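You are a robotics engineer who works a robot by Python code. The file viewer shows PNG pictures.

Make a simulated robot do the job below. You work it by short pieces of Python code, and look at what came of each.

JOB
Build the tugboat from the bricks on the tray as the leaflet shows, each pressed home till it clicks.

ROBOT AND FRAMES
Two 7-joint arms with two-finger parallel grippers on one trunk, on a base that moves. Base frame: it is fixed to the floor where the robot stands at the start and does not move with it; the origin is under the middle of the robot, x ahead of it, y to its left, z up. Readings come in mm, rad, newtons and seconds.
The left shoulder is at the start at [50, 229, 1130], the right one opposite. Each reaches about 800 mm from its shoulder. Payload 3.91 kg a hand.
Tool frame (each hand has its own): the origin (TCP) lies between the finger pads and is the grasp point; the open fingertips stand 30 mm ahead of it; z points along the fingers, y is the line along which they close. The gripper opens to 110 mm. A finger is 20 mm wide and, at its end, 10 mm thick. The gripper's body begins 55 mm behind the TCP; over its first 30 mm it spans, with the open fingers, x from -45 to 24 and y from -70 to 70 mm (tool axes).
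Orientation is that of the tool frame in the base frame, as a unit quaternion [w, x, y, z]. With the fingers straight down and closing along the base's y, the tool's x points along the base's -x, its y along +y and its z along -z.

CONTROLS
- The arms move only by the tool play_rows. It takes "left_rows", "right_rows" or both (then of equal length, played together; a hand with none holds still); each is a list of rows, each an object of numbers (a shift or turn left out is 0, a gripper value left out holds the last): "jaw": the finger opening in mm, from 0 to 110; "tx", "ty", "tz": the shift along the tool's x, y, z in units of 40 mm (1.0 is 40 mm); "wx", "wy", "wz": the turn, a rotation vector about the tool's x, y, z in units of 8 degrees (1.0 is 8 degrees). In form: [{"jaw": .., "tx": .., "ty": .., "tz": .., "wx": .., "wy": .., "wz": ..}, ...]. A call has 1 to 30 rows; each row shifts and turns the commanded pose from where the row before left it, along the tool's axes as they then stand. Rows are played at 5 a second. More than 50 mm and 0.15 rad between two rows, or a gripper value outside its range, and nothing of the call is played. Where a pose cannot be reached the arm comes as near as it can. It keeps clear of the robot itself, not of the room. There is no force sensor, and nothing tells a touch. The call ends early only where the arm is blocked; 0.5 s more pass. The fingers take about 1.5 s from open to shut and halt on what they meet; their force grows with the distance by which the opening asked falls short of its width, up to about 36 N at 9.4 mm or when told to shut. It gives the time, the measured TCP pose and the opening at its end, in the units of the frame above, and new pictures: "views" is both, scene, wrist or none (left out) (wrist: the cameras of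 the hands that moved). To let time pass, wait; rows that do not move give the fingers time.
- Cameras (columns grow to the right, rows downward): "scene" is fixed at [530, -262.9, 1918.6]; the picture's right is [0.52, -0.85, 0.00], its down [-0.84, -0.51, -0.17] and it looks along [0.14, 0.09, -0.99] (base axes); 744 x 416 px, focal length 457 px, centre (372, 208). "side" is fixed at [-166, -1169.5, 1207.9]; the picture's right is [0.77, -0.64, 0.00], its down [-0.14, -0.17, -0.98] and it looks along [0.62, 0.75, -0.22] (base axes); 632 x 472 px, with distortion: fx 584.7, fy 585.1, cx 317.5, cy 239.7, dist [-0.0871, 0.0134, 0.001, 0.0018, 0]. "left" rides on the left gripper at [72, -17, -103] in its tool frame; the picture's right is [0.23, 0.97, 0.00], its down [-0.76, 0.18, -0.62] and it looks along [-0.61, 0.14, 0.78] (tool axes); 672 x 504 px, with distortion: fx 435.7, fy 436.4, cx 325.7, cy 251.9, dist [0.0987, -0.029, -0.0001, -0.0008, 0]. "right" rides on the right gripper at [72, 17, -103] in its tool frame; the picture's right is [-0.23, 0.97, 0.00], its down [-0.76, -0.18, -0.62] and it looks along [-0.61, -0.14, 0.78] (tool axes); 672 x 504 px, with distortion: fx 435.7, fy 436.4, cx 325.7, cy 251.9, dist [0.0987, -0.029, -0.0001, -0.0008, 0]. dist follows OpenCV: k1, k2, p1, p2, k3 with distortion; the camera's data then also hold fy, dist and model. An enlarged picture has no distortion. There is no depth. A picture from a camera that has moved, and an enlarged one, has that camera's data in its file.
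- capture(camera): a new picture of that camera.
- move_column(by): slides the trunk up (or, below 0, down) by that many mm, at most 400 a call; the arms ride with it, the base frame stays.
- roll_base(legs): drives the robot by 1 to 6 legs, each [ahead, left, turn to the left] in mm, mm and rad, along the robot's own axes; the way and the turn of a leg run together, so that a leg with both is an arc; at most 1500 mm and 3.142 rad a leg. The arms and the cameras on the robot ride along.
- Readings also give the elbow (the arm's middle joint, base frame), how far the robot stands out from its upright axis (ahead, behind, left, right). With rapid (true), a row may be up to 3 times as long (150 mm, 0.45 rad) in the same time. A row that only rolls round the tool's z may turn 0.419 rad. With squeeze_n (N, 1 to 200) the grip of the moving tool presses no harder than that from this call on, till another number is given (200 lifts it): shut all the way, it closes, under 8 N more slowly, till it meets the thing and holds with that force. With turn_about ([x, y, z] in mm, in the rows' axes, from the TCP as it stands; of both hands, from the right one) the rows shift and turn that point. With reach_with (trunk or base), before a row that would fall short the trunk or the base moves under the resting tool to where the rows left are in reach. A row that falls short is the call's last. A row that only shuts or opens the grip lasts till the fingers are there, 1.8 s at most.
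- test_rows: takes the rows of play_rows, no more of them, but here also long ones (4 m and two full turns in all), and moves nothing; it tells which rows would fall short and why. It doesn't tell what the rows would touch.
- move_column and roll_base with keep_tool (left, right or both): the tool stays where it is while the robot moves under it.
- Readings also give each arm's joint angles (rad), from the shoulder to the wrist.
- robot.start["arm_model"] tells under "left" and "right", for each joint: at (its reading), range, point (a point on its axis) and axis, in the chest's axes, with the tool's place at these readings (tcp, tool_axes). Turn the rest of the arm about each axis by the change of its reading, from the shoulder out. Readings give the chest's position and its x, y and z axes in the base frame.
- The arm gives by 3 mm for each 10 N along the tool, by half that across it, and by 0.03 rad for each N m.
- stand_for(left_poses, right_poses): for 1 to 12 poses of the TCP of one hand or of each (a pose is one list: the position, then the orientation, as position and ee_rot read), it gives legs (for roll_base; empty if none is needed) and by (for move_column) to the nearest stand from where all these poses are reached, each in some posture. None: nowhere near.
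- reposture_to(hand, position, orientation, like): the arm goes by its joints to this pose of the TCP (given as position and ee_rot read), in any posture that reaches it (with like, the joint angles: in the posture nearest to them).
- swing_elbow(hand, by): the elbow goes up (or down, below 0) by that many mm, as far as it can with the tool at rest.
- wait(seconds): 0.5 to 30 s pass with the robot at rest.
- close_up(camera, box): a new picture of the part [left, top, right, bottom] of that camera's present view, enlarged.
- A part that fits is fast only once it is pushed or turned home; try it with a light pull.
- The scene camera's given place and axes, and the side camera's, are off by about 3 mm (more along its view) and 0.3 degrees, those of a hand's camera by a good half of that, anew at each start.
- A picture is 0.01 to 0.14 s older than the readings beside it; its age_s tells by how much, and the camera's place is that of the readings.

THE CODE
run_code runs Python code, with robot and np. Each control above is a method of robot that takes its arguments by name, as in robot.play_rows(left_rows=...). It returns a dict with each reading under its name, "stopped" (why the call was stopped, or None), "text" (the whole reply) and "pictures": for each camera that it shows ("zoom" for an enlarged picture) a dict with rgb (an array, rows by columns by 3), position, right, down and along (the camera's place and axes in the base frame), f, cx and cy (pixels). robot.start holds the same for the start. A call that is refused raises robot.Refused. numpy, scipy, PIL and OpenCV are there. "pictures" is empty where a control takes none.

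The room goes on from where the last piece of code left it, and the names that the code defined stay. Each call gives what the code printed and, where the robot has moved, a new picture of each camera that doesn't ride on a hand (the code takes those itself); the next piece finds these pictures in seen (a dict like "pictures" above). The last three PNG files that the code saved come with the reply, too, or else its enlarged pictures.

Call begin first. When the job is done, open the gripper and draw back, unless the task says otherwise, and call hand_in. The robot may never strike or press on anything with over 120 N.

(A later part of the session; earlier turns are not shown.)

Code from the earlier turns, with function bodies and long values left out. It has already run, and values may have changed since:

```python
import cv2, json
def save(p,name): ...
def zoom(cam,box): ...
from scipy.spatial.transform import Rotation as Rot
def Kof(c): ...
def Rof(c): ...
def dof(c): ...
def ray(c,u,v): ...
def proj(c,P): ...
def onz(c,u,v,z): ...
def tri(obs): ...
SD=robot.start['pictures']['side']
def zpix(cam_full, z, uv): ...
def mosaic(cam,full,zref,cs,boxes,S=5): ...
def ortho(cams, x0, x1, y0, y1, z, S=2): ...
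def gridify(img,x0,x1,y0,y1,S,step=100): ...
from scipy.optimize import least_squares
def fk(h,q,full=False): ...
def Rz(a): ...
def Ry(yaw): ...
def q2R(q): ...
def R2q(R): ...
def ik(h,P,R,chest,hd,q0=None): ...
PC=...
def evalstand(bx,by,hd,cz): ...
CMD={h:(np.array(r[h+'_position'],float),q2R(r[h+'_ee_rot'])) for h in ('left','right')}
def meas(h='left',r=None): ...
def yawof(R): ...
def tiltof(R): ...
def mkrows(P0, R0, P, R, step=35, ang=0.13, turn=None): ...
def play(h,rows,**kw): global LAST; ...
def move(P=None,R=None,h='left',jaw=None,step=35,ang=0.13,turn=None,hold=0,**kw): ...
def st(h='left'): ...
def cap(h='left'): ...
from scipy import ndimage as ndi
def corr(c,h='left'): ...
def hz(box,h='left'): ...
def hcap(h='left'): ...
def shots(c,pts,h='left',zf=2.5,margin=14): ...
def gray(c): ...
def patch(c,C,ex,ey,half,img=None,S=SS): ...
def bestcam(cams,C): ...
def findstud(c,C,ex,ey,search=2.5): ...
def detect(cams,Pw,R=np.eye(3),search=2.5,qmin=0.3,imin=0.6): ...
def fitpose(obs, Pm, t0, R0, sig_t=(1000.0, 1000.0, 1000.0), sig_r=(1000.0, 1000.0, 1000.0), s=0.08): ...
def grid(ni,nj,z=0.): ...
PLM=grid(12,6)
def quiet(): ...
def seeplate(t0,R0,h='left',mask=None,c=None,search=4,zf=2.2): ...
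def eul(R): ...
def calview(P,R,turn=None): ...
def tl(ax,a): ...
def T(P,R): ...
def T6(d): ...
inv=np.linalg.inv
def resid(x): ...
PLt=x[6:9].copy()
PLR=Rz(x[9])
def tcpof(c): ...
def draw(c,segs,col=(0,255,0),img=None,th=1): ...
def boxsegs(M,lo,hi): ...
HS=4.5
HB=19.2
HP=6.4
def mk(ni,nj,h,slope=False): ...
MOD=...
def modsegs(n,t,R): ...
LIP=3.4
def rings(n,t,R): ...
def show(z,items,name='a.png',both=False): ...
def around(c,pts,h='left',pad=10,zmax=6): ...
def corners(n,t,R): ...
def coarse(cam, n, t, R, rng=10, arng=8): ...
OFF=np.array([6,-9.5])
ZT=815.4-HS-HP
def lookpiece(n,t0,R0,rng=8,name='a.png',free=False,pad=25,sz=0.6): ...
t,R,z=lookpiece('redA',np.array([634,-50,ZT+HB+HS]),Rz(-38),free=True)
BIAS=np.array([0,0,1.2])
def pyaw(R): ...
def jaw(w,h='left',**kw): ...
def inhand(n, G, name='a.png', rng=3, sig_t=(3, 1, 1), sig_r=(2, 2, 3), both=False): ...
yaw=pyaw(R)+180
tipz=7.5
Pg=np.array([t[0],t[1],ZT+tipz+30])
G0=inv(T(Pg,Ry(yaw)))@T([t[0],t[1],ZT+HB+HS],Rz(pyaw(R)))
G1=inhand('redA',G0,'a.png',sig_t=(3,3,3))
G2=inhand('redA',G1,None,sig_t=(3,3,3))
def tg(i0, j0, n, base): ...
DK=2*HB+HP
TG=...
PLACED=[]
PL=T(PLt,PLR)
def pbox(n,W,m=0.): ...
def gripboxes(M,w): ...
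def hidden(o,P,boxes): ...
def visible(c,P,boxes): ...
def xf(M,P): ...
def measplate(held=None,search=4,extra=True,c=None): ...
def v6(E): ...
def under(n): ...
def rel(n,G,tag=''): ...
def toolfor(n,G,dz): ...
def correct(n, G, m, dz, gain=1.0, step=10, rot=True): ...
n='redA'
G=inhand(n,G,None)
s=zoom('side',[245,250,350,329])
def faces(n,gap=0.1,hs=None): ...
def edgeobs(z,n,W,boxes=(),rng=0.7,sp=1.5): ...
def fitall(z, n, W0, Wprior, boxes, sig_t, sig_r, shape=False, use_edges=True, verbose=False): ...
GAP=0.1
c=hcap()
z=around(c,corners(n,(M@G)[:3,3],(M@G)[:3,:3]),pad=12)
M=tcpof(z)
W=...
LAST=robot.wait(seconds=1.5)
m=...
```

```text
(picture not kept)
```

```python
HS=4.15; GAP=0.13; ZT=815.4-HS-HP
G=inv(M)@W
move(CMD['left'][0]+[0,0,2],hold=2)
def probe(d,hold=2):
    move(CMD['left'][0]+PL[:3,:3]@np.array(d,float),hold=hold); m=measplate((n,G)); E=inv(m['W']@TG[n]@under(n))@m['M']@G@under(n)
    Ec=inv(PL@TG[n]@under(n))@T(*CMD['left'])@G@under(n)
    print(d,'rel',v6(E).round(2),'rel-cmd',(v6(E)-v6(Ec)).round(2),LAST['left_joint angles'],LAST['chest position'][2])
for d in [(0,0,0),(0,0,0),(0,.3,0),(0,.3,0),(0,.3,0),(0,-.3,0),(0,-.3,0),(0,-.3,0),(0,-.3,0),(.3,0,0),(.3,0,0),(-.3,0,0),(-.3,0,0),(-.3,0,0),(0,0,-.5),(0,0,-.5),(0,0,-.5)]: probe(d)
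quiet()
```

```text
(0, 0, 0) rel [ 0.19  0.52  9.57 -0.05 -0.09 -0.16] rel-cmd [ 0.61  1.33 -1.74  0.18  0.02 -0.37] [1.19, 1.346, -1.676, 2.103, -1.899, 1.21, -0.37] 1193.9
(0, 0, 0) rel [ 0.25  0.45  9.52 -0.   -0.1  -0.17] rel-cmd [ 0.66  1.27 -1.78  0.23  0.01 -0.38] [1.19, 1.346, -1.676, 2.103, -1.899, 1.21, -0.37] 1193.9
(0, 0.3, 0) rel [ 0.26  0.48  9.55 -0.   -0.09 -0.17] rel-cmd [ 0.67  0.99 -1.75  0.22  0.02 -0.38] [1.19, 1.346, -1.676, 2.103, -1.899, 1.21, -0.37] 1193.9
(0, 0.3, 0) rel [ 0.22  0.46  9.55  0.01 -0.09 -0.16] rel-cmd [ 0.63  0.68 -1.76  0.24  0.02 -0.37] [1.19, 1.346, -1.676, 2.103, -1.899, 1.21, -0.37] 1193.9
(0, 0.3, 0) rel [ 0.23  0.5   9.56 -0.04 -0.08 -0.17] rel-cmd [ 0.64  0.41 -1.74  0.19  0.03 -0.38] [1.19, 1.346, -1.676, 2.103, -1.899, 1.21, -0.37] 1193.9
(0, -0.3, 0) rel [ 0.23  0.47  9.54  0.   -0.09 -0.16] rel-cmd [ 0.64  0.68 -1.77  0.23  0.02 -0.37] [1.19, 1.346, -1.676, 2.103, -1.899, 1.21, -0.37] 1193.9
(0, -0.3, 0) rel [ 0.24  0.49  9.56 -0.02 -0.08 -0.17] rel-cmd [ 0.65  1.01 -1.75  0.2   0.03 -0.38] [1.19, 1.346, -1.676, 2.103, -1.899, 1.21, -0.37] 1193.9
(0, -0.3, 0) rel [-0.74 -0.07 10.56 -0.07 -0.06 -0.13] rel-cmd [-0.33  0.74 -0.74  0.16  0.05 -0.34] [1.19, 1.351, -1.676, 2.107, -1.899, 1.211, -0.372] 1193.9
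(0, -0.3, 0) rel [-0.6  -0.06 10.55 -0.07 -0.08 -0.15] rel-cmd [-0.19  1.06 -0.76  0.16  0.03 -0.36] [1.19, 1.351, -1.676, 2.107, -1.899, 1.211, -0.372] 1193.9
(0.3, 0, 0) rel [ 0.37  0.44 10.45 -0.07 -0.04 -0.15] rel-cmd [ 0.48  1.56 -0.86  0.16  0.07 -0.36] [1.19, 1.347, -1.674, 2.105, -1.897, 1.213, -0.37] 1193.9
(0.3, 0, 0) rel [ 0.41  0.28 10.36 -0.06 -0.07 -0.15] rel-cmd [ 0.22  1.39 -0.95  0.17  0.04 -0.36] [1.19, 1.347, -1.674, 2.105, -1.899, 1.211, -0.37] 1193.9
(-0.3, 0, 0) rel [ 0.36  0.29 10.37 -0.05 -0.07 -0.14] rel-cmd [ 0.47  1.41 -0.94  0.17  0.04 -0.35] [1.19, 1.347, -1.674, 2.105, -1.899, 1.211, -0.37] 1193.9
(-0.3, 0, 0) rel [-0.59 -0.22 10.35 -0.06 -0.12 -0.14] rel-cmd [-0.18  0.9  -0.96  0.17 -0.01 -0.35] [1.19, 1.351, -1.676, 2.107, -1.899, 1.211, -0.372] 1193.9
(-0.3, 0, 0) rel [-0.55 -0.29 10.31 -0.07 -0.03 -0.15] rel-cmd [ 0.16  0.82 -1.    0.16  0.08 -0.36] [1.19, 1.351, -1.676, 2.107, -1.899, 1.211, -0.372] 1193.9
(0, 0, -0.5) rel [-0.5  -0.33  9.21 -0.07 -0.06 -0.16] rel-cmd [ 0.21  0.78 -1.6   0.15  0.06 -0.37] [1.187, 1.349, -1.676, 2.105, -1.901, 1.208, -0.37] 1193.9
(0, 0, -0.5) rel [ 0.01 -1.17  9.16 -0.05 -0.06 -0.16] rel-cmd [ 0.72 -0.06 -1.14  0.18  0.05 -0.37] [1.187, 1.349, -1.676, 2.108, -1.902, 1.208, -0.367] 1193.9
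(0, 0, -0.5) rel [-0.38 -0.44  8.   -0.06 -0.12 -0.17] rel-cmd [ 0.33  0.68 -1.81  0.17 -0.01 -0.38] [1.185, 1.347, -1.677, 2.103, -1.904, 1.206, -0.37] 1193.9
at 80 s; pictures: scene, side, q.png
```

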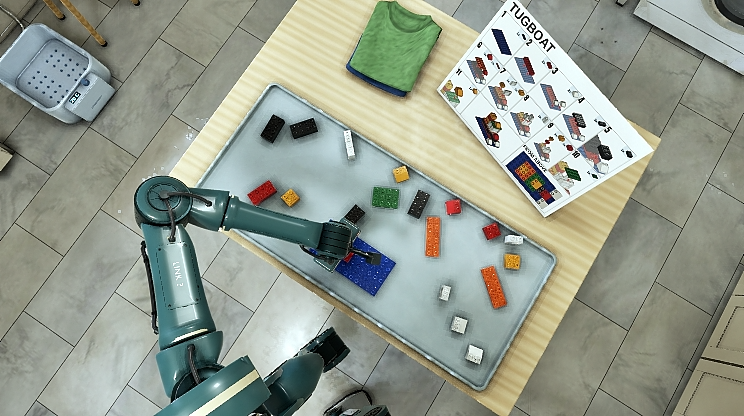

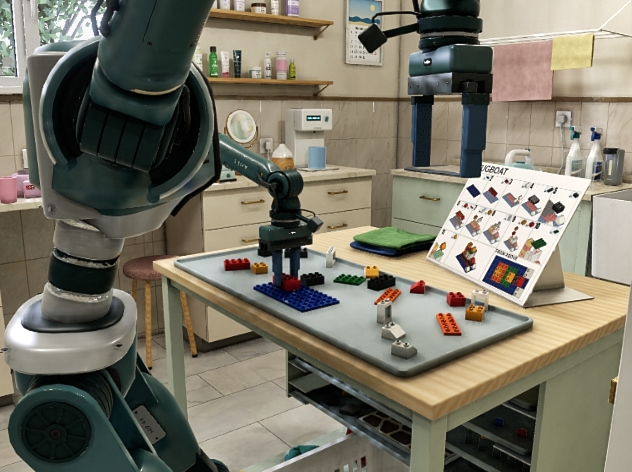

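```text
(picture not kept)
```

```python
def Tv(v): return T(v[:3],Rot.from_rotvec(np.radians(v[3:6])).as_matrix())
def inhand2(n,G,sig_t=(2,1,2),sig_r=(1,1,1),c=None,name=None,verbose=False):
    c=c or hcap(); M=tcpof(c); W=M@G; z=around(c,corners(n,W[:3,3],W[:3,:3]),pad=12)
    for k in ('position','right','down','along'): z[k]=c[k]
    t1,R1,b=coarse(z,n,W[:3,3],W[:3,:3],rng=3,arng=2)
    W0=T(t1,R1) if np.linalg.norm(t1-W[:3,3])>0.8 else W
    Wn,i=fitall(z,n,W0,W,gripboxes(M,LAST['left_width']-0.6),sig_t,sig_r,verbose=verbose)
    if name: show(z,[(n,Wn[:3,3],Wn[:3,:3])],name)
    i['z']=z
    return inv(M)@Wn,i
class Job: pass
J=Job()
def startjob(n,G):
    J.n=n; J.G0=G.copy(); J.G=G.copy(); J.offs=[]; J.v=None
def offs(): return np.mean(J.offs[-4:],0) if J.offs else np.array([0,0,-1.2,0,0,0])
def go(v,step=8,hold=2):
    v=np.r_[v,np.zeros(6-len(v))]; J.v=v
    W=PL@TG[J.n]@under(J.n)@Tv(v-offs())@inv(J.G0@under(J.n))
    return move(W[:3,3],W[:3,:3],step=step,hold=hold)
def obsv(free=False,grip=True,quietly=False):
    n=J.n; c=hcap(); s=''
    if grip:
        J.G,i=inhand2(n,J.G,c=c); J.z=i['z']; s='slip %s (%d,%d,%.2f)'%(v6(inv(J.G0)@J.G).round(1),i['ns'],i['ne'],i['ee'])
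    m=measplate((n,J.G),c=c); seat=m['W']@TG[n]@under(n)
    E=v6(inv(seat)@m['M']@J.G@under(n)); E0=v6(inv(seat)@m['M']@J.G0@under(n))
    Ec=v6(inv(PL@TG[n]@under(n))@T(*CMD['left'])@J.G0@under(n))
    if free: J.offs.append(E0-Ec)
    F=(E0-Ec-offs())[2]/0.3; J.E=E; J.F=F; J.m=m
    if not quietly: print('aim',J.v[:3].round(1),'rel',E.round(2),'F~%.0f'%F,'pl(%d,%.2f)'%(m['n'],np.median(m['e'])),(m['W'][:3,3]-PL[:3,3]).round(1),s,'w',LAST['left_width'])
    return E
def sideshot(name='b.png',n=None,box=None):
    if box is None:
        p=(PL@TG[n or J.n])[:3,3]; uv=proj(SD,p+[0,0,-12])[0]+SOFF; box=[uv[0]-52,uv[1]-39,uv[0]+53,uv[1]+40]
    s=zoom('side',box); save(s,name); return s
SOFF=np.array([0,0])
G,i=inhand2(n,G); startjob(n,G)
for dz in (9,7.5,6,5.2): go([0,0,dz]); obsv(True,grip=False)
print(offs().round(2))
for dz in (4,3,2,1,0): go([0,0,dz]); obsv()
sideshot(); save(J.z,'a.png')
```

```text
aim [0. 0. 9.] rel [ 0.52  0.06  7.94 -0.02 -0.09 -0.16] F~0 pl(15,0.04) [0.9 1.5 0.4]  w 30.2
aim [0.  0.  7.5] rel [ 0.02  0.99  7.96 -0.06 -0.1  -0.15] F~1 pl(14,0.04) [ 0.3 -1.   0.9]  w 30.2
aim [0. 0. 6.] rel [ 0.47  0.31  6.59 -0.1   0.08 -0.14] F~1 pl(15,0.04) [ 0.3 -0.3 -0.1]  w 30.2
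aim [0.  0.  5.2] rel [-0.47  0.12  5.14 -0.09  0.06 -0.17] F~-0 pl(15,0.04) [-0.2 -0.3  0.7]  w 30.2
[ 0.57  0.69 -1.85 -0.1  -0.1  -0.33]
aim [0. 0. 4.] rel [-0.63  0.07  4.39  0.13  0.27  0.13] F~1 pl(15,0.04) [0.8 0.5 1.1] slip [-0.  -0.  -0.  -0.   0.1 -0. ] (8,80,0.02) w 30.2
aim [0. 0. 3.] rel [-0.18 -0.07  3.73  0.19  0.29  0.12] F~3 pl(15,0.03) [ 0.2 -0.1 -0.4] slip [-0.  -0.  -0.  -0.   0.1 -0. ] (8,79,0.02) w 30.2
aim [0. 0. 2.] rel [-0.18 -0.06  3.4   0.18  0.31  0.1 ] F~5 pl(15,0.04) [ 0.2 -0.1 -0.3] slip [-0.  -0.  -0.  -0.1  0.1 -0. ] (8,79,0.02) w 30.2
aim [0. 0. 1.] rel [-0.2  -0.03  3.25  0.2   0.31  0.08] F~8 pl(16,0.04) [ 0.1 -0.1 -0.3] slip [-0.  -0.  -0.1 -0.   0.1 -0. ] (8,80,0.02) w 30.2
aim [0. 0. 0.] rel [-0.18 -0.04  3.14  0.2   0.29  0.1 ] F~11 pl(15,0.03) [ 0.7 -0.1 -0.2] slip [-0.  -0.  -0.1 -0.   0.1 -0. ] (8,79,0.03) w 30.2
at 86 s; pictures: scene, side, b.png, a.png
```

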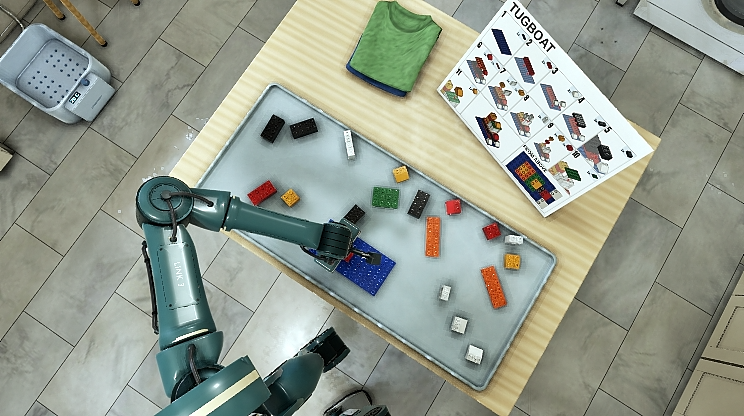

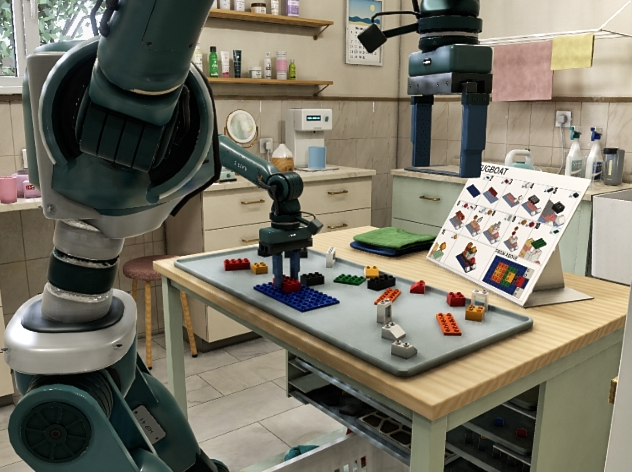

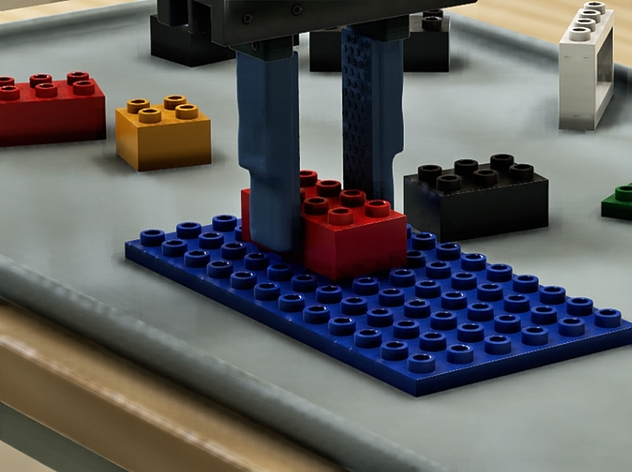

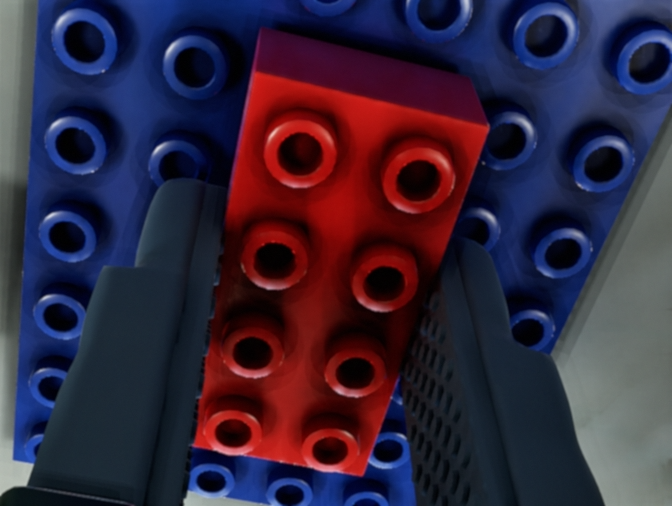

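```python
for dz in (-1.5,-3,-4.5,-6,-7.5,-9,-10.5,-12):
    go([0,0,dz]); E=obsv()
    if E[2]<0.5 or abs(v6(inv(J.G0)@J.G)[2])>2: break
sideshot(); save(J.z,'a.png')
```

```text
aim [ 0.   0.  -1.5] rel [-0.2  -0.04  3.02  0.23  0.31  0.09] F~15 pl(15,0.04) [ 0.7 -0.1 -0.1] slip [-0.  -0.  -0.1 -0.   0.1 -0. ] (8,80,0.03) w 30.2
aim [ 0.  0. -3.] rel [-0.19 -0.03  2.96  0.28  0.35  0.08] F~20 pl(16,0.04) [ 0.7 -0.1 -0.2] slip [-0.  -0.  -0.1 -0.   0.1 -0. ] (8,80,0.02) w 30.2
aim [ 0.   0.  -4.5] rel [-0.19 -0.01  2.76  0.19  0.29  0.06] F~24 pl(17,0.04) [ 0.8 -0.1 -0.2] slip [-0.  -0.  -0.1 -0.   0.1 -0. ] (8,80,0.02) w 30.2
aim [ 0.  0. -6.] rel [-0.2  -0.01  2.5   0.27  0.39  0.1 ] F~29 pl(15,0.04) [ 0.2 -0.5  1.3] slip [-0.  -0.  -0.1 -0.   0.1 -0. ] (8,79,0.02) w 30.2
aim [ 0.   0.  -7.5] rel [-0.51 -0.16  0.05  0.11  0.74  0.01] F~27 pl(17,0.05) [ 1.  -0.5  0.3] slip [-0.2 -0.1 -0.4 -0.3  0.4 -0.1] (8,74,0.05) w 30.2
at 90 s; pictures: scene, side, b.png, a.png
```

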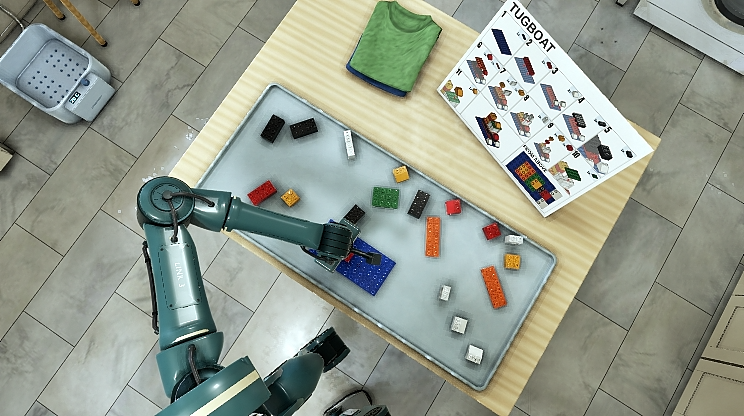

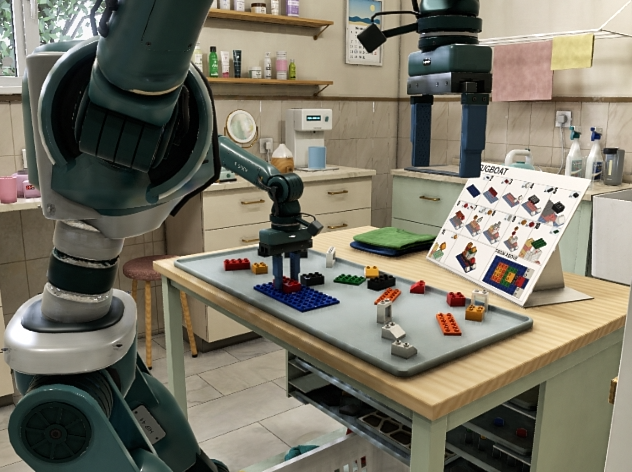

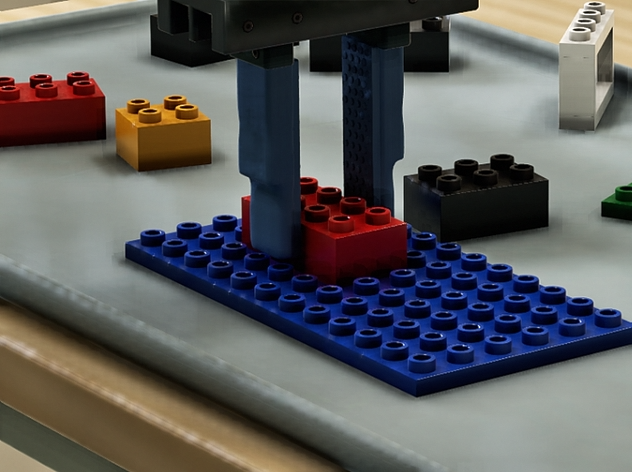

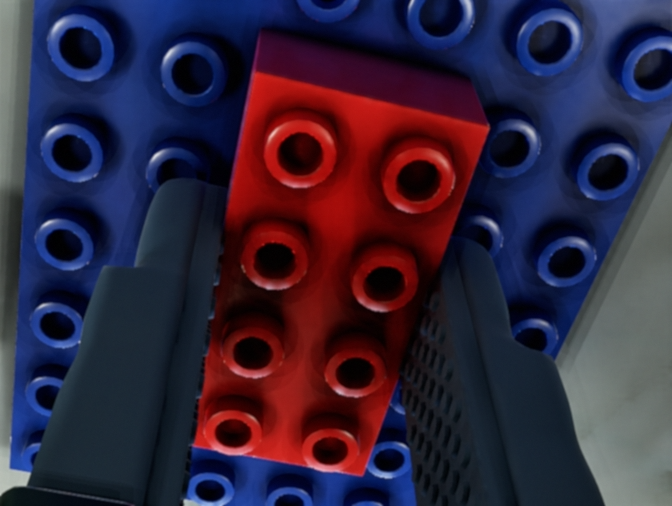

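```python
go([0,0,-9.5]); obsv()
go([0,0,0],step=4); obsv()
go([0,0,3.5],step=2); obsv()
go([0,0,-0.5],step=2); obsv()
jaw(42); 
move(CMD['left'][0]+[0,0,30],step=15,hold=2)
def check(n,name='a.png',both=False,sig_t=(2,2,3),sig_r=(2,2,2)):
    global PL
    m=measplate(); c=m['c']; W=m['W']@TG[n]; z=around(c,corners(n,W[:3,3],W[:3,:3]),pad=25)
    for k in ('position','right','down','along'): z[k]=c[k]
    boxes=gripboxes(m['M'],LAST['left_width'])+[pbox(k,m['W']@TG[k],0.3) for k in PLACED if k!=n]
    Wn,i=fitall(z,n,W,W,boxes,sig_t,sig_r)
    E=v6(inv(W@under(n))@Wn@under(n))
    print('CHECK',n,E.round(2),'(%d,%d,%.2f)'%(i['ns'],i['ne'],i['ee']),'plate(%d)'%m['n'],(m['W'][:3,3]-PL[:3,3]).round(1),'dyaw %.2f'%(pyaw(m['W'])-pyaw(PL)))
    if name: show(z,[(n,W[:3,3],W[:3,:3])],name,both)
    return E,m
PLACED.append('redA'); E,m=check('redA',both=True)
```

```text
aim [ 0.   0.  -9.5] rel [-0.39 -0.1  -0.16  0.13  0.51  0.05] F~32 pl(17,0.05) [ 1.  -0.5  0.3] slip [-0.2 -0.  -0.3 -0.2  0.2 -0. ] (8,69,0.05) w 30.2
aim [0. 0. 0.] rel [-0.4  -0.12 -0.18  0.09  0.49  0.06] F~0 pl(15,0.04) [-0.   0.6  2.2] slip [-0.2 -0.  -0.3 -0.2  0.3 -0.1] (8,69,0.03) w 30.2
aim [0.  0.  3.5] rel [-0.37 -0.12 -0.14  0.17  0.46  0.06] F~-11 pl(13,0.04) [ 1.8 -0.2  3.5] slip [-0.2 -0.  -0.2 -0.1  0.2 -0.1] (8,66,0.03) w 30.2
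aim [ 0.   0.  -0.5] rel [-0.3  -0.08 -0.06  0.14  0.41  0.04] F~2 pl(16,0.04) [1.7 0.5 0.2] slip [-0.1 -0.  -0.2 -0.1  0.2 -0. ] (8,64,0.03) w 30.2
CHECK redA [-0.35 -0.21 -0.27 -0.38  0.49  0.07] (8,87,0.06) plate(23) [0.7 0.5 0.1] dyaw 0.03
at 95 s; pictures: scene, side, a.png
```

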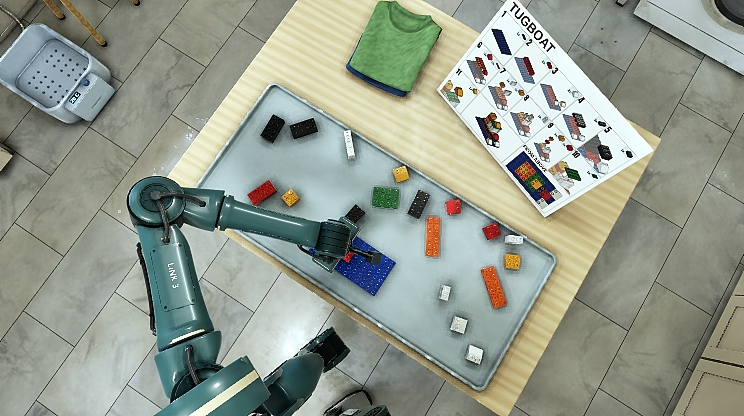

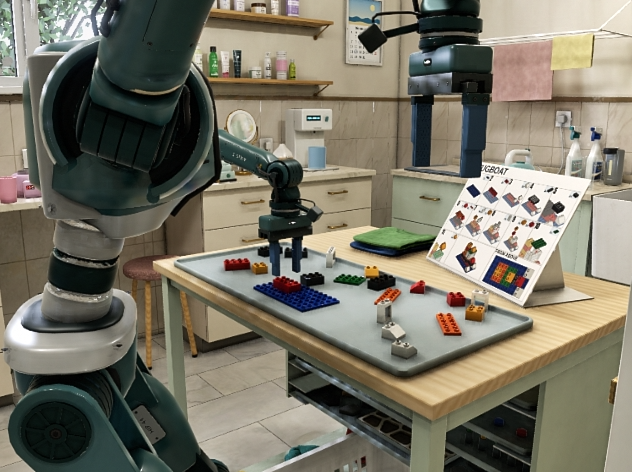

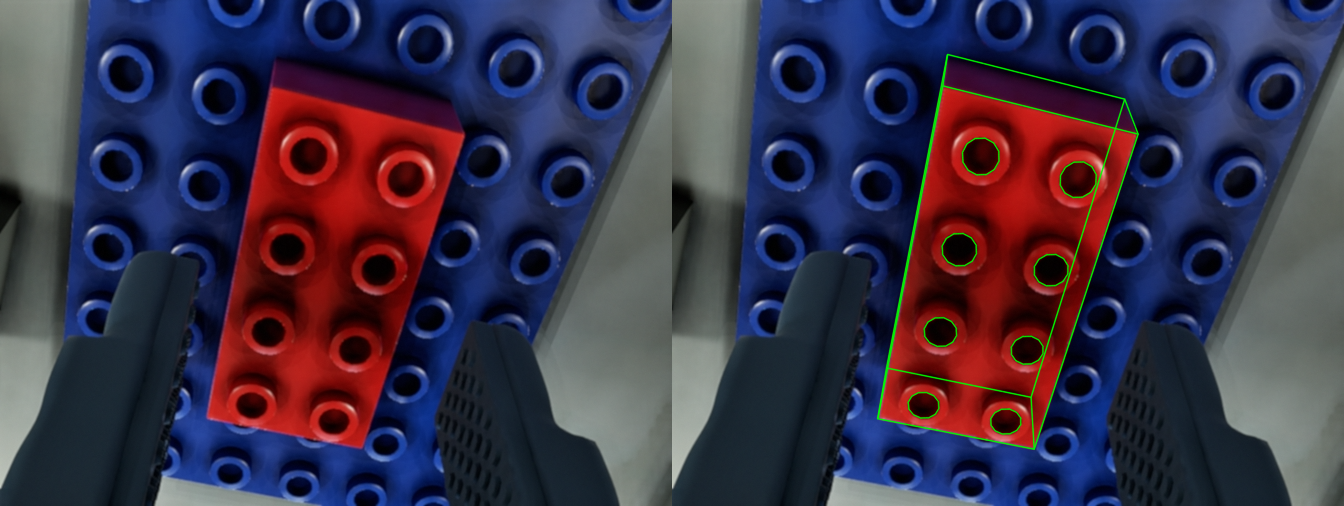

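```python
PL=T(PL[:3,3]+[0.7,0.3,0],PL[:3,:3])
# loose pieces: x, y, yaw of the piece's own x axis
POS={}
for k,(x,y,a) in PC.items():
    if MOD[k]['nj']>MOD[k]['ni']: a=a-90
    POS[k]=np.array([x+OFF[0],y+OFF[1],a])
def topz():
    return max([850.]+[(PL@TG[k])[2,3] for k in PLACED])
def uyaw(R,lo=-35): return (yawof(R)-lo)%360+lo
def transit(P,R,hang=0,jaw=None,lo=-35):
    P=np.array(P,float); zt=max(topz()+30+hang+22,P[2]); P0,R0=CMD['left']
    turn=uyaw(R,lo)-uyaw(R0,lo)
    if P0[2]<zt-1 and not move([P0[0],P0[1],zt],step=25): raise RuntimeError('lift')
    P0,R0=CMD['left']
    rows=mkrows(P0,R0,[P[0],P[1],zt],R,turn=turn); rows2=mkrows(np.array([P[0],P[1],zt]),R,P,R)
    if len(rows+rows2)<=30:
        tx=robot.test_rows(left_rows=rows+rows2)['text']
        if 'every row' not in tx: raise RuntimeError(tx)
    if not move([P[0],P[1],zt],R,turn=turn,jaw=jaw,hold=1): raise RuntimeError('transit')
    if not move(P,step=25,hold=2): raise RuntimeError('down')
def footprint(n,x,y,a):
    m=MOD[n]; return np.array([[sx*m['ni']*8,sy*m['nj']*8,0] for sx,sy in((1,1),(-1,1),(-1,-1),(1,-1))])@Rz(a).T+[x,y,0]
def polydist(A,B):
    A=A[:,:2].astype(np.float32);B=B[:,:2].astype(np.float32)
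    if cv2.intersectConvexConvex(A,B)[0]>0: return -1
    return min(min(-cv2.pointPolygonTest(B,tuple(map(float,p)),True) for p in A),min(-cv2.pointPolygonTest(A,tuple(map(float,p)),True) for p in B))
def clearance(n,P,yaw,w):
    out=[]
    others={k:footprint(k,*POS[k]) for k in POS if k!=n and k not in PLACED}; others['plate']=footprint('plate',PL[0,3],PL[1,3],pyaw(PL))
    others['rim']=np.array([[837,200,0],[817,-610,0],[840,-610,0],[860,200,0]],float)
    for s in (1,-1):
        f=np.array([[10,s*w/2,0],[-10,s*w/2,0],[-10,s*(w/2+11),0],[10,s*(w/2+11),0]])@Rz(yaw).T+[P[0],P[1],0]
        out+=[(round(polydist(f,o),1),k) for k,o in others.items()]
    return sorted(out)[:3]
def survey(n,pyaw_,rel_yaw=180,jawo=60,back=0,rng=7.5):
    # pyaw_: rough yaw of the piece's x axis; tool yaw = piece yaw + rel_yaw
    x,y,_=POS[n]; zs=ZT+MOD[n]['h']+HS; R=Ry(pyaw_+rel_yaw)
    transit(np.array([x,y,max(zs+55,885)])+back*R[:,0],R,jaw=jawo); st()
    t,Rp,z=lookpiece(n,np.array([x,y,zs]),Rz(pyaw_),rng=rng,name=None)
    show(z,[(n,t,Rp)],'a.png')
    POS[n]=np.array([t[0],t[1],pyaw(Rp)]); return t,Rp
def grasp(n,rel_yaw=180,tipz=7.5,extra=13,shift=(0,0),name='b.png',lift=45,squeeze=12):
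    x,y,a=POS[n]; m=MOD[n]; zs=ZT+m['h']+HS; R=Ry(a+rel_yaw); wid=16*(m['nj'] if rel_yaw%180==0 else m['ni'])
    Wp=T([x,y,zs],Rz(a)); Pg=np.array([x,y,ZT+tipz+30])+Rz(a)@np.array([shift[0],shift[1],0]); jo=min(110,wid+extra)
    cl=clearance(n,Pg,a+rel_yaw,jo); print('clearance',cl)
    if cl[0][0]<2: raise RuntimeError('no room')
    Gw=inv(T(Pg,R))@Wp
    up=zs-(ZT+tipz)+4
    move(Pg+[0,0,up]+BIAS,R,jaw=jo,hold=3,step=20)
    Gh=inv(T(Pg+[0,0,up],R))@Wp
    Gm,i=inhand2(n,Gh,sig_t=(3,3,1.0),sig_r=(.3,.3,3)); d=Gm[:3,3]-Gh[:3,3]; dyaw=np.degrees(Rot.from_matrix(Gm[:3,:3]@Gh[:3,:3].T).as_rotvec())[2]
    print('above: offset in tool',d.round(2),'dyaw %.2f'%dyaw,(i['ns'],i['ne'],round(i['ee'],2)))
    if np.abs(d).max()>4 or i['ns']<min(2,len(m['S'])): show(i['z'],[(n,Wp[:3,3],Wp[:3,:3])],name); raise RuntimeError('piece not where expected')
    Pg2=Pg+R@d*[1,1,0.7]; R2=Rz(-dyaw)@R
    move(Pg2+BIAS,R2,step=8,hold=2)
    G1,i=inhand2(n,Gw,sig_t=(3,3,2),sig_r=(.3,.3,3)); print('down:',v6(inv(Gw)@G1).round(2))
    jaw(max(0,wid-squeeze-2)); print('width',LAST['left_width'])
    G1[1,3]=Gw[1,3]
    move(Pg2+[0,0,6]+BIAS,step=4); move(Pg2+[0,0,lift],step=20,hold=2)
    G,i=inhand2(n,G1,name=name,sig_r=(.5,.5,1)); print('held:',v6(inv(Gw)@G).round(2),(i['ns'],i['ne'],round(i['ee'],2)),'tip above underside %.1f'%((G@under(n))[2,3]-30),'w',LAST['left_width'])
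    return G
t,R=survey('redB',-22); G=grasp('redB')
```

```text
left t 98.7 pos [588.3  77.5 883.8] cmd-meas [-1.3  0.   1.2] yaw 157.63 tilt [ 0.09 -0.13] w 60.4 q [1.283, 1.862, -1.749, 1.813, -1.599, 1.108, -0.012] elbow [331.3, 156.3, 1207.3] chest [126.4, -332.5, 1190.6]
redB score 0.62 studs 8 / 8 [586.43  70.65 828.14] [-23.32   0.    -0.01] err 0.05
clearance [(20.7, 'yel1'), (58.1, 'yel1'), (104.0, 'blk1')]
above: offset in tool [-1.88 -1.65  0.22] dyaw 0.01 (8, 97, np.float64(0.04))
down: [-0.61 -1.02  0.32  0.36  0.55 -0.05]
width 30.4
held: [-0.64 -0.04  0.31  0.49  0.79  0.11] (8, 74, np.float64(0.03)) tip above underside 7.2 w 30.4
at 104 s; pictures: scene, side, a.png, b.png
```

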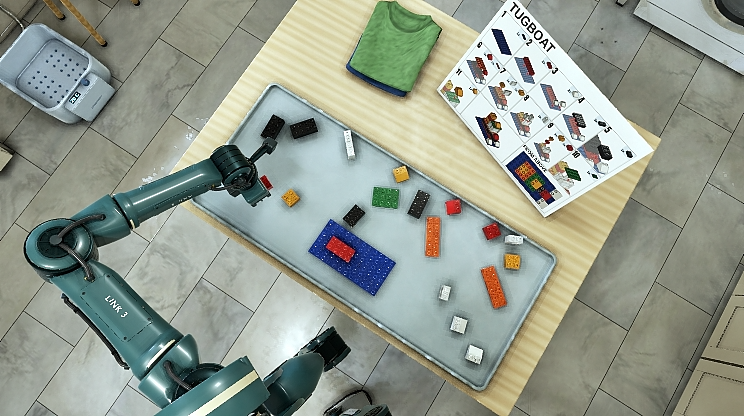

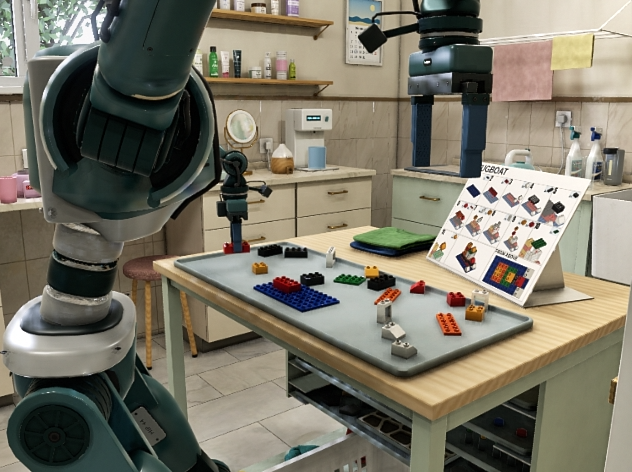

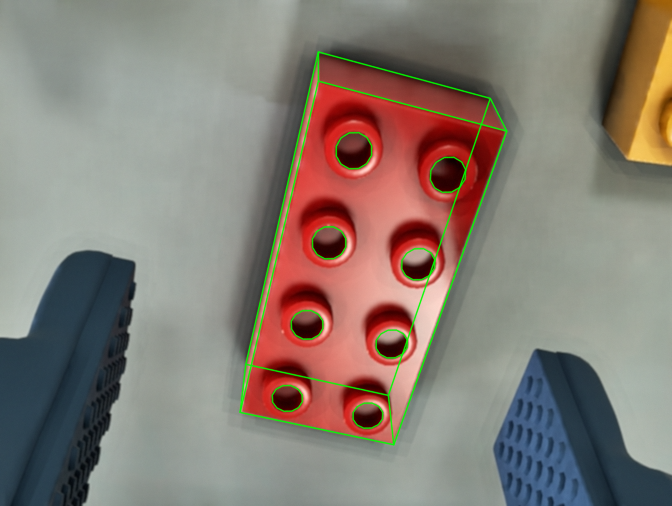

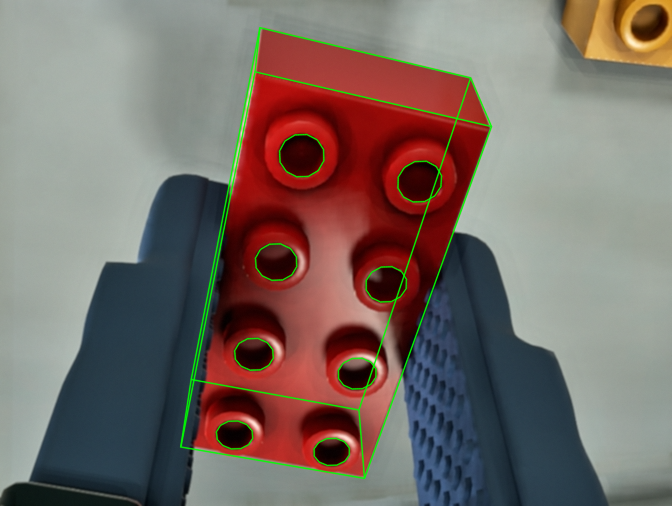

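```python
def flatG(n,G,Rtool=None):
    # keep the yaw, take the tilt as square to the tool, refit the place
    Rm=G[:3,:3]; a=np.arctan2(Rm[1,0],Rm[0,0]); Rf=Rz(np.degrees(a))@np.diag([1.,-1,-1])
    Gn,i=inhand2(n,T(G[:3,3],Rf),sig_t=(2,1,2),sig_r=(.05,.05,1)); print('flat fit',v6(inv(G)@Gn).round(2),(i['ns'],i['ne'],round(float(i['ee']),2))); return Gn
def obsv(free=False,grip=True,quietly=False):
    n=J.n; c=hcap(); s=''
    if grip:
        Gn,i=inhand2(n,J.G,c=c,sig_r=(.05,.05,1))
        if i['es']>0.35 or i['ee']>0.12: Gn,i=inhand2(n,J.G,c=c,sig_r=(2,2,1)); s='FREE '
        J.G=Gn; J.z=i['z']; s+='slip %s (%d,%d,%.2f)'%(v6(inv(J.G0)@J.G).round(1),i['ns'],i['ne'],i['ee'])
    m=measplate((n,J.G),c=c); seat=m['W']@TG[n]@under(n)
    E=v6(inv(seat)@m['M']@J.G@under(n)); E0=v6(inv(seat)@m['M']@J.G0@under(n))
    Ec=v6(inv(PL@TG[n]@under(n))@T(*CMD['left'])@J.G0@under(n))
    if free: J.offs.append(E0-Ec)
    F=(E0-Ec-offs())[2]/0.3; J.E=E; J.F=F; J.m=m
    if not quietly: print('aim',J.v[:3].round(1),'rel',E.round(2),'F~%.0f'%F,'pl(%d,%.2f)'%(m['n'],np.median(m['e'])),(m['W'][:3,3]-PL[:3,3]).round(1),s)
    return E
def approach(n,G,away=(0,0),high=28,aim=(0,0)):
    startjob(n,G); W=toolfor(n,G,high); away=np.array(away,float); J.aim=np.array(aim,float)
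    transit(W[:3,3]+PL[:3,:3]@np.r_[away,0]+BIAS,W[:3,:3],hang=(G@under(n))[2,3]-30); J.v=np.r_[away,high,0,0,0]
    obsv(True)
    for dz in ([high-2] if not away.any() else [high-2,14]): go([*away,dz]); obsv(True,grip=False)
    go([*(away*.5+J.aim*.5),8]); obsv(True,grip=False)
    go([*J.aim,5.8]); obsv(True,grip=False)
def engage():
    for dz in (3.8,2.2,0.5): go([*J.aim,dz]); E=obsv()
    return E
def press(limit=-12,start=-2,stepz=2):
    dz=start
    while dz>=limit:
        go([*J.aim,dz]); E=obsv(); sl=v6(inv(J.G0)@J.G)
        if E[2]<0.7: break
        if abs(sl[2])>2.5 or np.abs(E[3:5]).max()>4: print('slipping'); return False
        dz-=stepz
    if E[2]>=0.7: return False
    go([*J.aim,dz-1.5]); obsv(); return True
def release(wo=10,pull=False):
    global PL
    go([*J.aim,0],step=4)
    if pull:
        go([*J.aim,2.5],step=2); obsv(); go([*J.aim,-0.3],step=2)
    jaw(min(110,LAST['left_width']+wo)); move(CMD['left'][0]+[0,0,8],step=6); move(CMD['left'][0]+[0,0,24],step=15,hold=2)
    PLACED.append(J.n); E,m=check(J.n,sig_r=(.2,.2,2))
    updatePL(m); return E
def updatePL(m,g=0.5):
    global PL
    d=m['W'][:3,3]-PL[:3,3]; g=1 if np.linalg.norm(d[:2])>3 else g
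    PL=T(PL[:3,3]+g*d*[1,1,0],Rz(pyaw(PL)+g*(pyaw(m['W'])-pyaw(PL))))
G=flatG('redB',G)
approach('redB',G,away=(1.5,0),aim=(0.1,0)); E=engage()
sideshot(); save(J.z,'a.png')
```

```text
flat fit [-0.03  0.04  0.05 -0.46 -0.68  0.1 ] (8, 82, 0.12)
aim [ 1.5  0.  28. ] rel [ 2.18  0.14 27.76  0.31 -0.08 -0.22] F~0 pl(17,0.03) [-0.5 -0.   0.6] slip [0.2 0.  0.5 0.  0.  0.1] (8,76,0.03)
aim [ 1.5  0.  26. ] rel [ 1.67  0.49 26.69 -0.03  0.3  -0.22] F~0 pl(16,0.03) [-0.3  0.2  0.3] 
aim [ 1.5  0.  14. ] rel [ 1.    0.08 14.5  -0.07  0.29  0.27] F~-0 pl(17,0.04) [0.8 0.6 0.4] 
aim [0.8 0.  8. ] rel [ 0.45  1.22  9.48 -0.05  0.36  0.23] F~2 pl(16,0.05) [ 0.1  0.9 -0.6] 
aim [0.1 0.  5.8] rel [ 0.22  0.1   6.56 -0.05 -0.3   0.26] F~0 pl(14,0.03) [-0.8 -0.1  0.1] 
aim [0.1 0.  3.8] rel [ 0.28  0.15  4.61 -0.1  -0.05  0.22] F~1 pl(16,0.05) [ 0.6  0.4 -0.5] slip [0.2 0.  0.5 0.  0.1 0. ] (8,78,0.03)
aim [0.1 0.  2.2] rel [-0.16 -0.04  3.46 -0.16  0.    0.11] F~3 pl(15,0.05) [-0.2 -0.1 -0.3] slip [0.2 0.  0.5 0.  0.1 0. ] (8,78,0.03)
aim [0.1 0.  0.5] rel [-0.16 -0.03  3.24 -0.11 -0.    0.1 ] F~8 pl(16,0.05) [-0.2 -0.1 -0.3] slip [0.2 0.  0.5 0.  0.1 0. ] (8,79,0.03)
at 113 s; pictures: scene, side, b.png, a.png
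```

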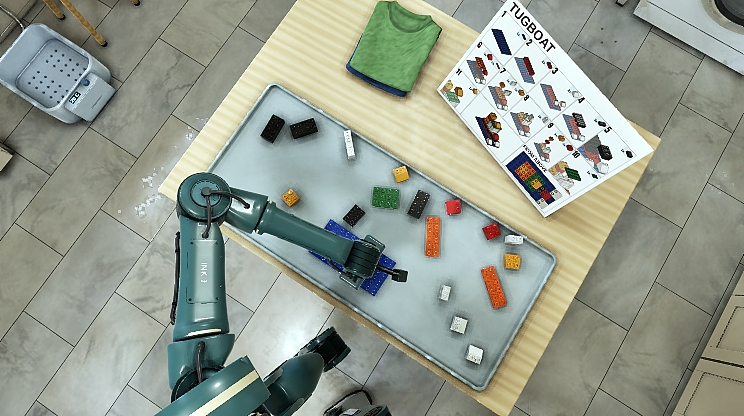

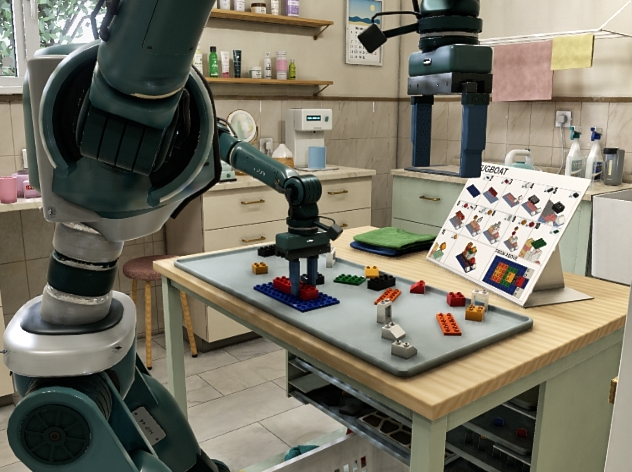

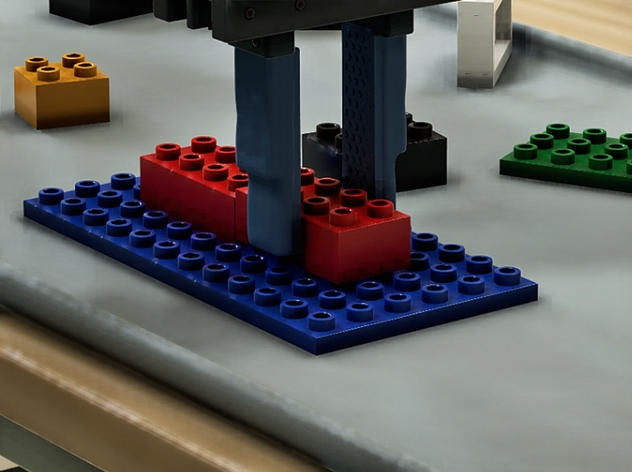

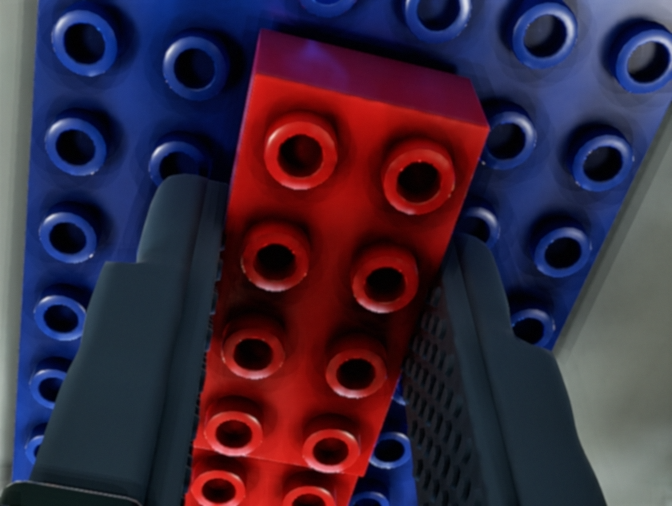

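```python
ok=press(start=-3)
if ok:
    release(); 
    t,R=survey('ws1',-78)
```

```text
aim [ 0.1  0.  -3. ] rel [-0.17 -0.03  2.92  0.01  0.09  0.09] F~18 pl(15,0.06) [-0.  -1.  -0.9] slip [0.2 0.  0.4 0.  0.1 0. ] (8,78,0.03)
aim [ 0.1  0.  -5. ] rel [-0.15 -0.03  2.65 -0.03  0.21  0.11] F~24 pl(15,0.04) [-0.7 -0.7  0.7] slip [0.2 0.  0.4 0.  0.1 0. ] (8,79,0.03)
aim [ 0.1  0.  -7. ] rel [-0.29 -0.05  0.21 -0.13  0.28  0.09] F~23 pl(15,0.05) [ 0.6 -0.7  1.8] slip [ 0.1 -0.   0.3  0.   0.2  0. ] (8,77,0.06)
aim [ 0.1  0.  -8.5] rel [-0.22 -0.02 -0.12  0.07  0.32  0.07] F~27 pl(14,0.05) [ 0.7 -0.8  1.6] slip [ 0.1  0.   0.4  0.   0.2 -0. ] (8,66,0.04)
CHECK redB [-0.23 -0.1  -0.15 -0.15  0.38  0.04] (8,85,0.07) plate(29) [-0.1 -0.8  0.6] dyaw 0.18
left t 122.7 pos [ 562.5 -495.7  884.8] cmd-meas [0.5 1.2 0.2] yaw 101.77 tilt [ 0.34 -0.13] w 60.6 q [1.314, 0.309, -1.597, 1.497, -1.813, 1.45, 0.274] elbow [563.6, -198.5, 1117.8] chest [125.0, -330.8, 1191.8]
ws1 score 0.87 studs 2 / 2 [ 562.33 -493.78  828.35] [-77.23   0.    -0.  ] err 0.03
at 123 s; pictures: scene, side, a.png
```

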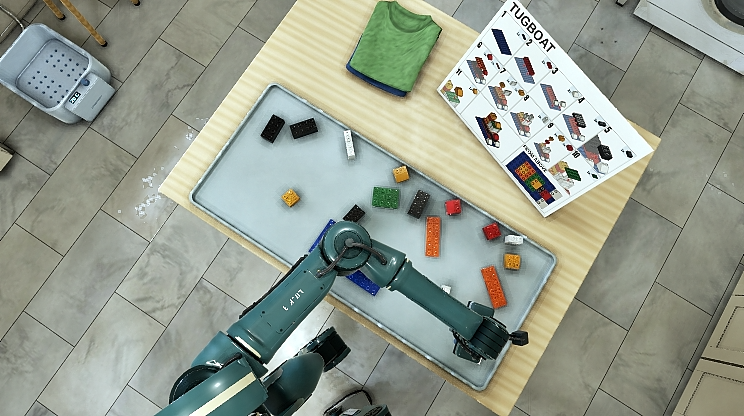

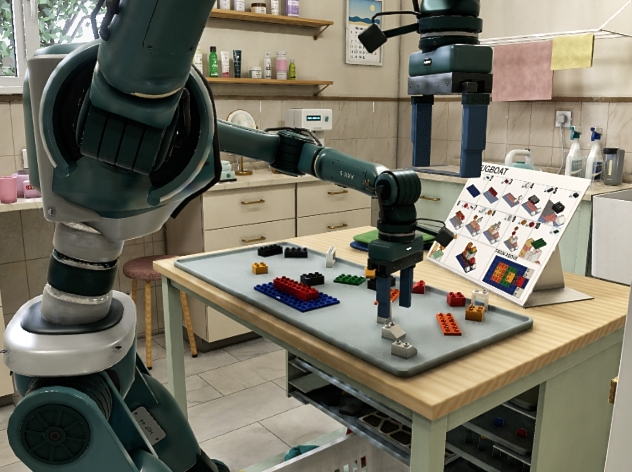

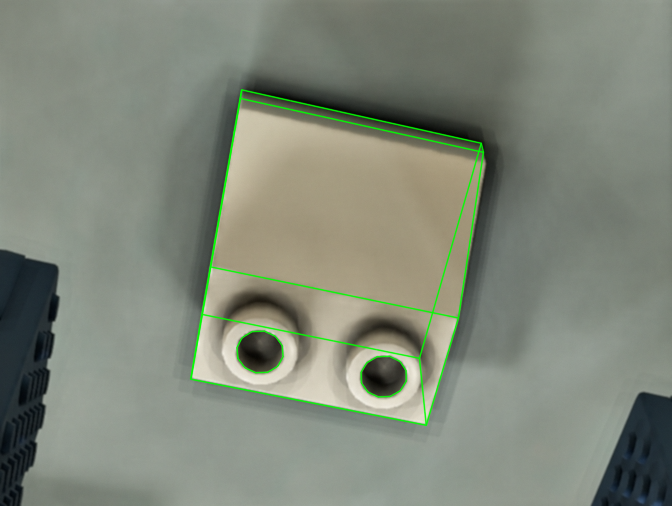

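```python
LIP=6.4
def approach(n,G,away=(0,0),high=28,aim=(-0.1,0)):
    startjob(n,G); W=toolfor(n,G,high); away=np.array(away,float); J.aim=np.array(aim,float)
    transit(W[:3,3]+PL[:3,:3]@np.r_[away,0]+BIAS,W[:3,:3],hang=(G@under(n))[2,3]-30); J.v=np.r_[away,high,0,0,0]
    Gn,i=inhand2(n,G,sig_r=(.05,.05,1)); print('refit',v6(inv(G)@Gn).round(2),(i['ns'],i['ne'],round(float(i['ee']),2))); J.G0=Gn.copy(); J.G=Gn.copy()
    obsv(True,grip=False)
    for dz in ([high-2] if not away.any() else [high-2,14]): go([*away,dz]); obsv(True,grip=False)
    go([*(away*.5+J.aim*.5),8]); obsv(True,grip=False)
    go([*J.aim,5.8]); obsv(True,grip=False)
G=grasp('ws1',tipz=7); G=flatG('ws1',G)
approach('ws1',G,away=(1.2,-1.0)); E=engage()
sideshot('c.png'); save(J.z,'a.png')
```

```text
clearance [(30.5, 'ws2'), (37.7, 'winB'), (63.3, 'or2')]
above: offset in tool [ 0.59 -0.37  0.17] dyaw -0.32 (2, 87, np.float64(0.08))
down: [ 0.03  0.42 -1.15 -0.09 -0.22 -0.26]
width 30.4
held: [-0.06 -0.04 -1.3  -0.15 -0.47 -0.06] (2, 67, np.float64(0.09)) tip above underside 8.3 w 30.4
flat fit [ 0.26  0.03  0.28  0.15  0.46 -0.1 ] (2, 70, 0.09)
refit [ 0.16  0.04  0.27  0.   -0.   -0.08] (2, 61, 0.08)
aim [ 1.2 -1.  28. ] rel [ 2.46 -1.75 27.54  0.47 -0.06 -0.7 ] F~0 pl(16,0.02) [0.5 0.4 0.7] 
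aim [ 1.2 -1.  26. ] rel [ 1.18 -0.29 26.57 -0.3   0.1   0.35] F~1 pl(20,0.03) [-0.1 -0.3  1. ] 
aim [ 1.2 -1.  14. ] rel [ 0.68 -0.24 13.78 -0.09 -0.17  0.03] F~-0 pl(14,0.02) [ 0.1 -1.3  0.9] 
aim [ 0.5 -0.5  8. ] rel [ 1.06  0.24  8.52 -0.04 -0.15  0.04] F~1 pl(15,0.03) [ 0.1 -0.5  0.5] 
aim [-0.1  0.   5.8] rel [-0.47  0.52  6.36 -0.06 -0.11  0.06] F~1 pl(17,0.04) [ 0.9 -1.1 -1.7] 
aim [-0.1  0.   3.8] rel [ 0.2  -0.51  4.35 -0.07 -0.13  0.1 ] F~2 pl(14,0.03) [-0.9 -0.   0.9] slip [ 0.   0.   0.   0.  -0.   0.1] (2,73,0.09)
aim [-0.1  0.   2.2] rel [-0.23  0.01  3.21 -0.03 -0.17 -0.08] F~3 pl(16,0.03) [0.6 0.  0.6] slip [ 0.   0.   0.   0.  -0.   0.1] (2,73,0.09)
aim [-0.1  0.   0.5] rel [-0.24  0.01  2.79  0.03 -0.14 -0.07] F~8 pl(15,0.03) [ 0.5 -0.   0.6] slip [ 0.   0.   0.   0.  -0.   0.1] (2,73,0.09)
at 136 s; pictures: scene, side, b.png, c.png, a.png
```

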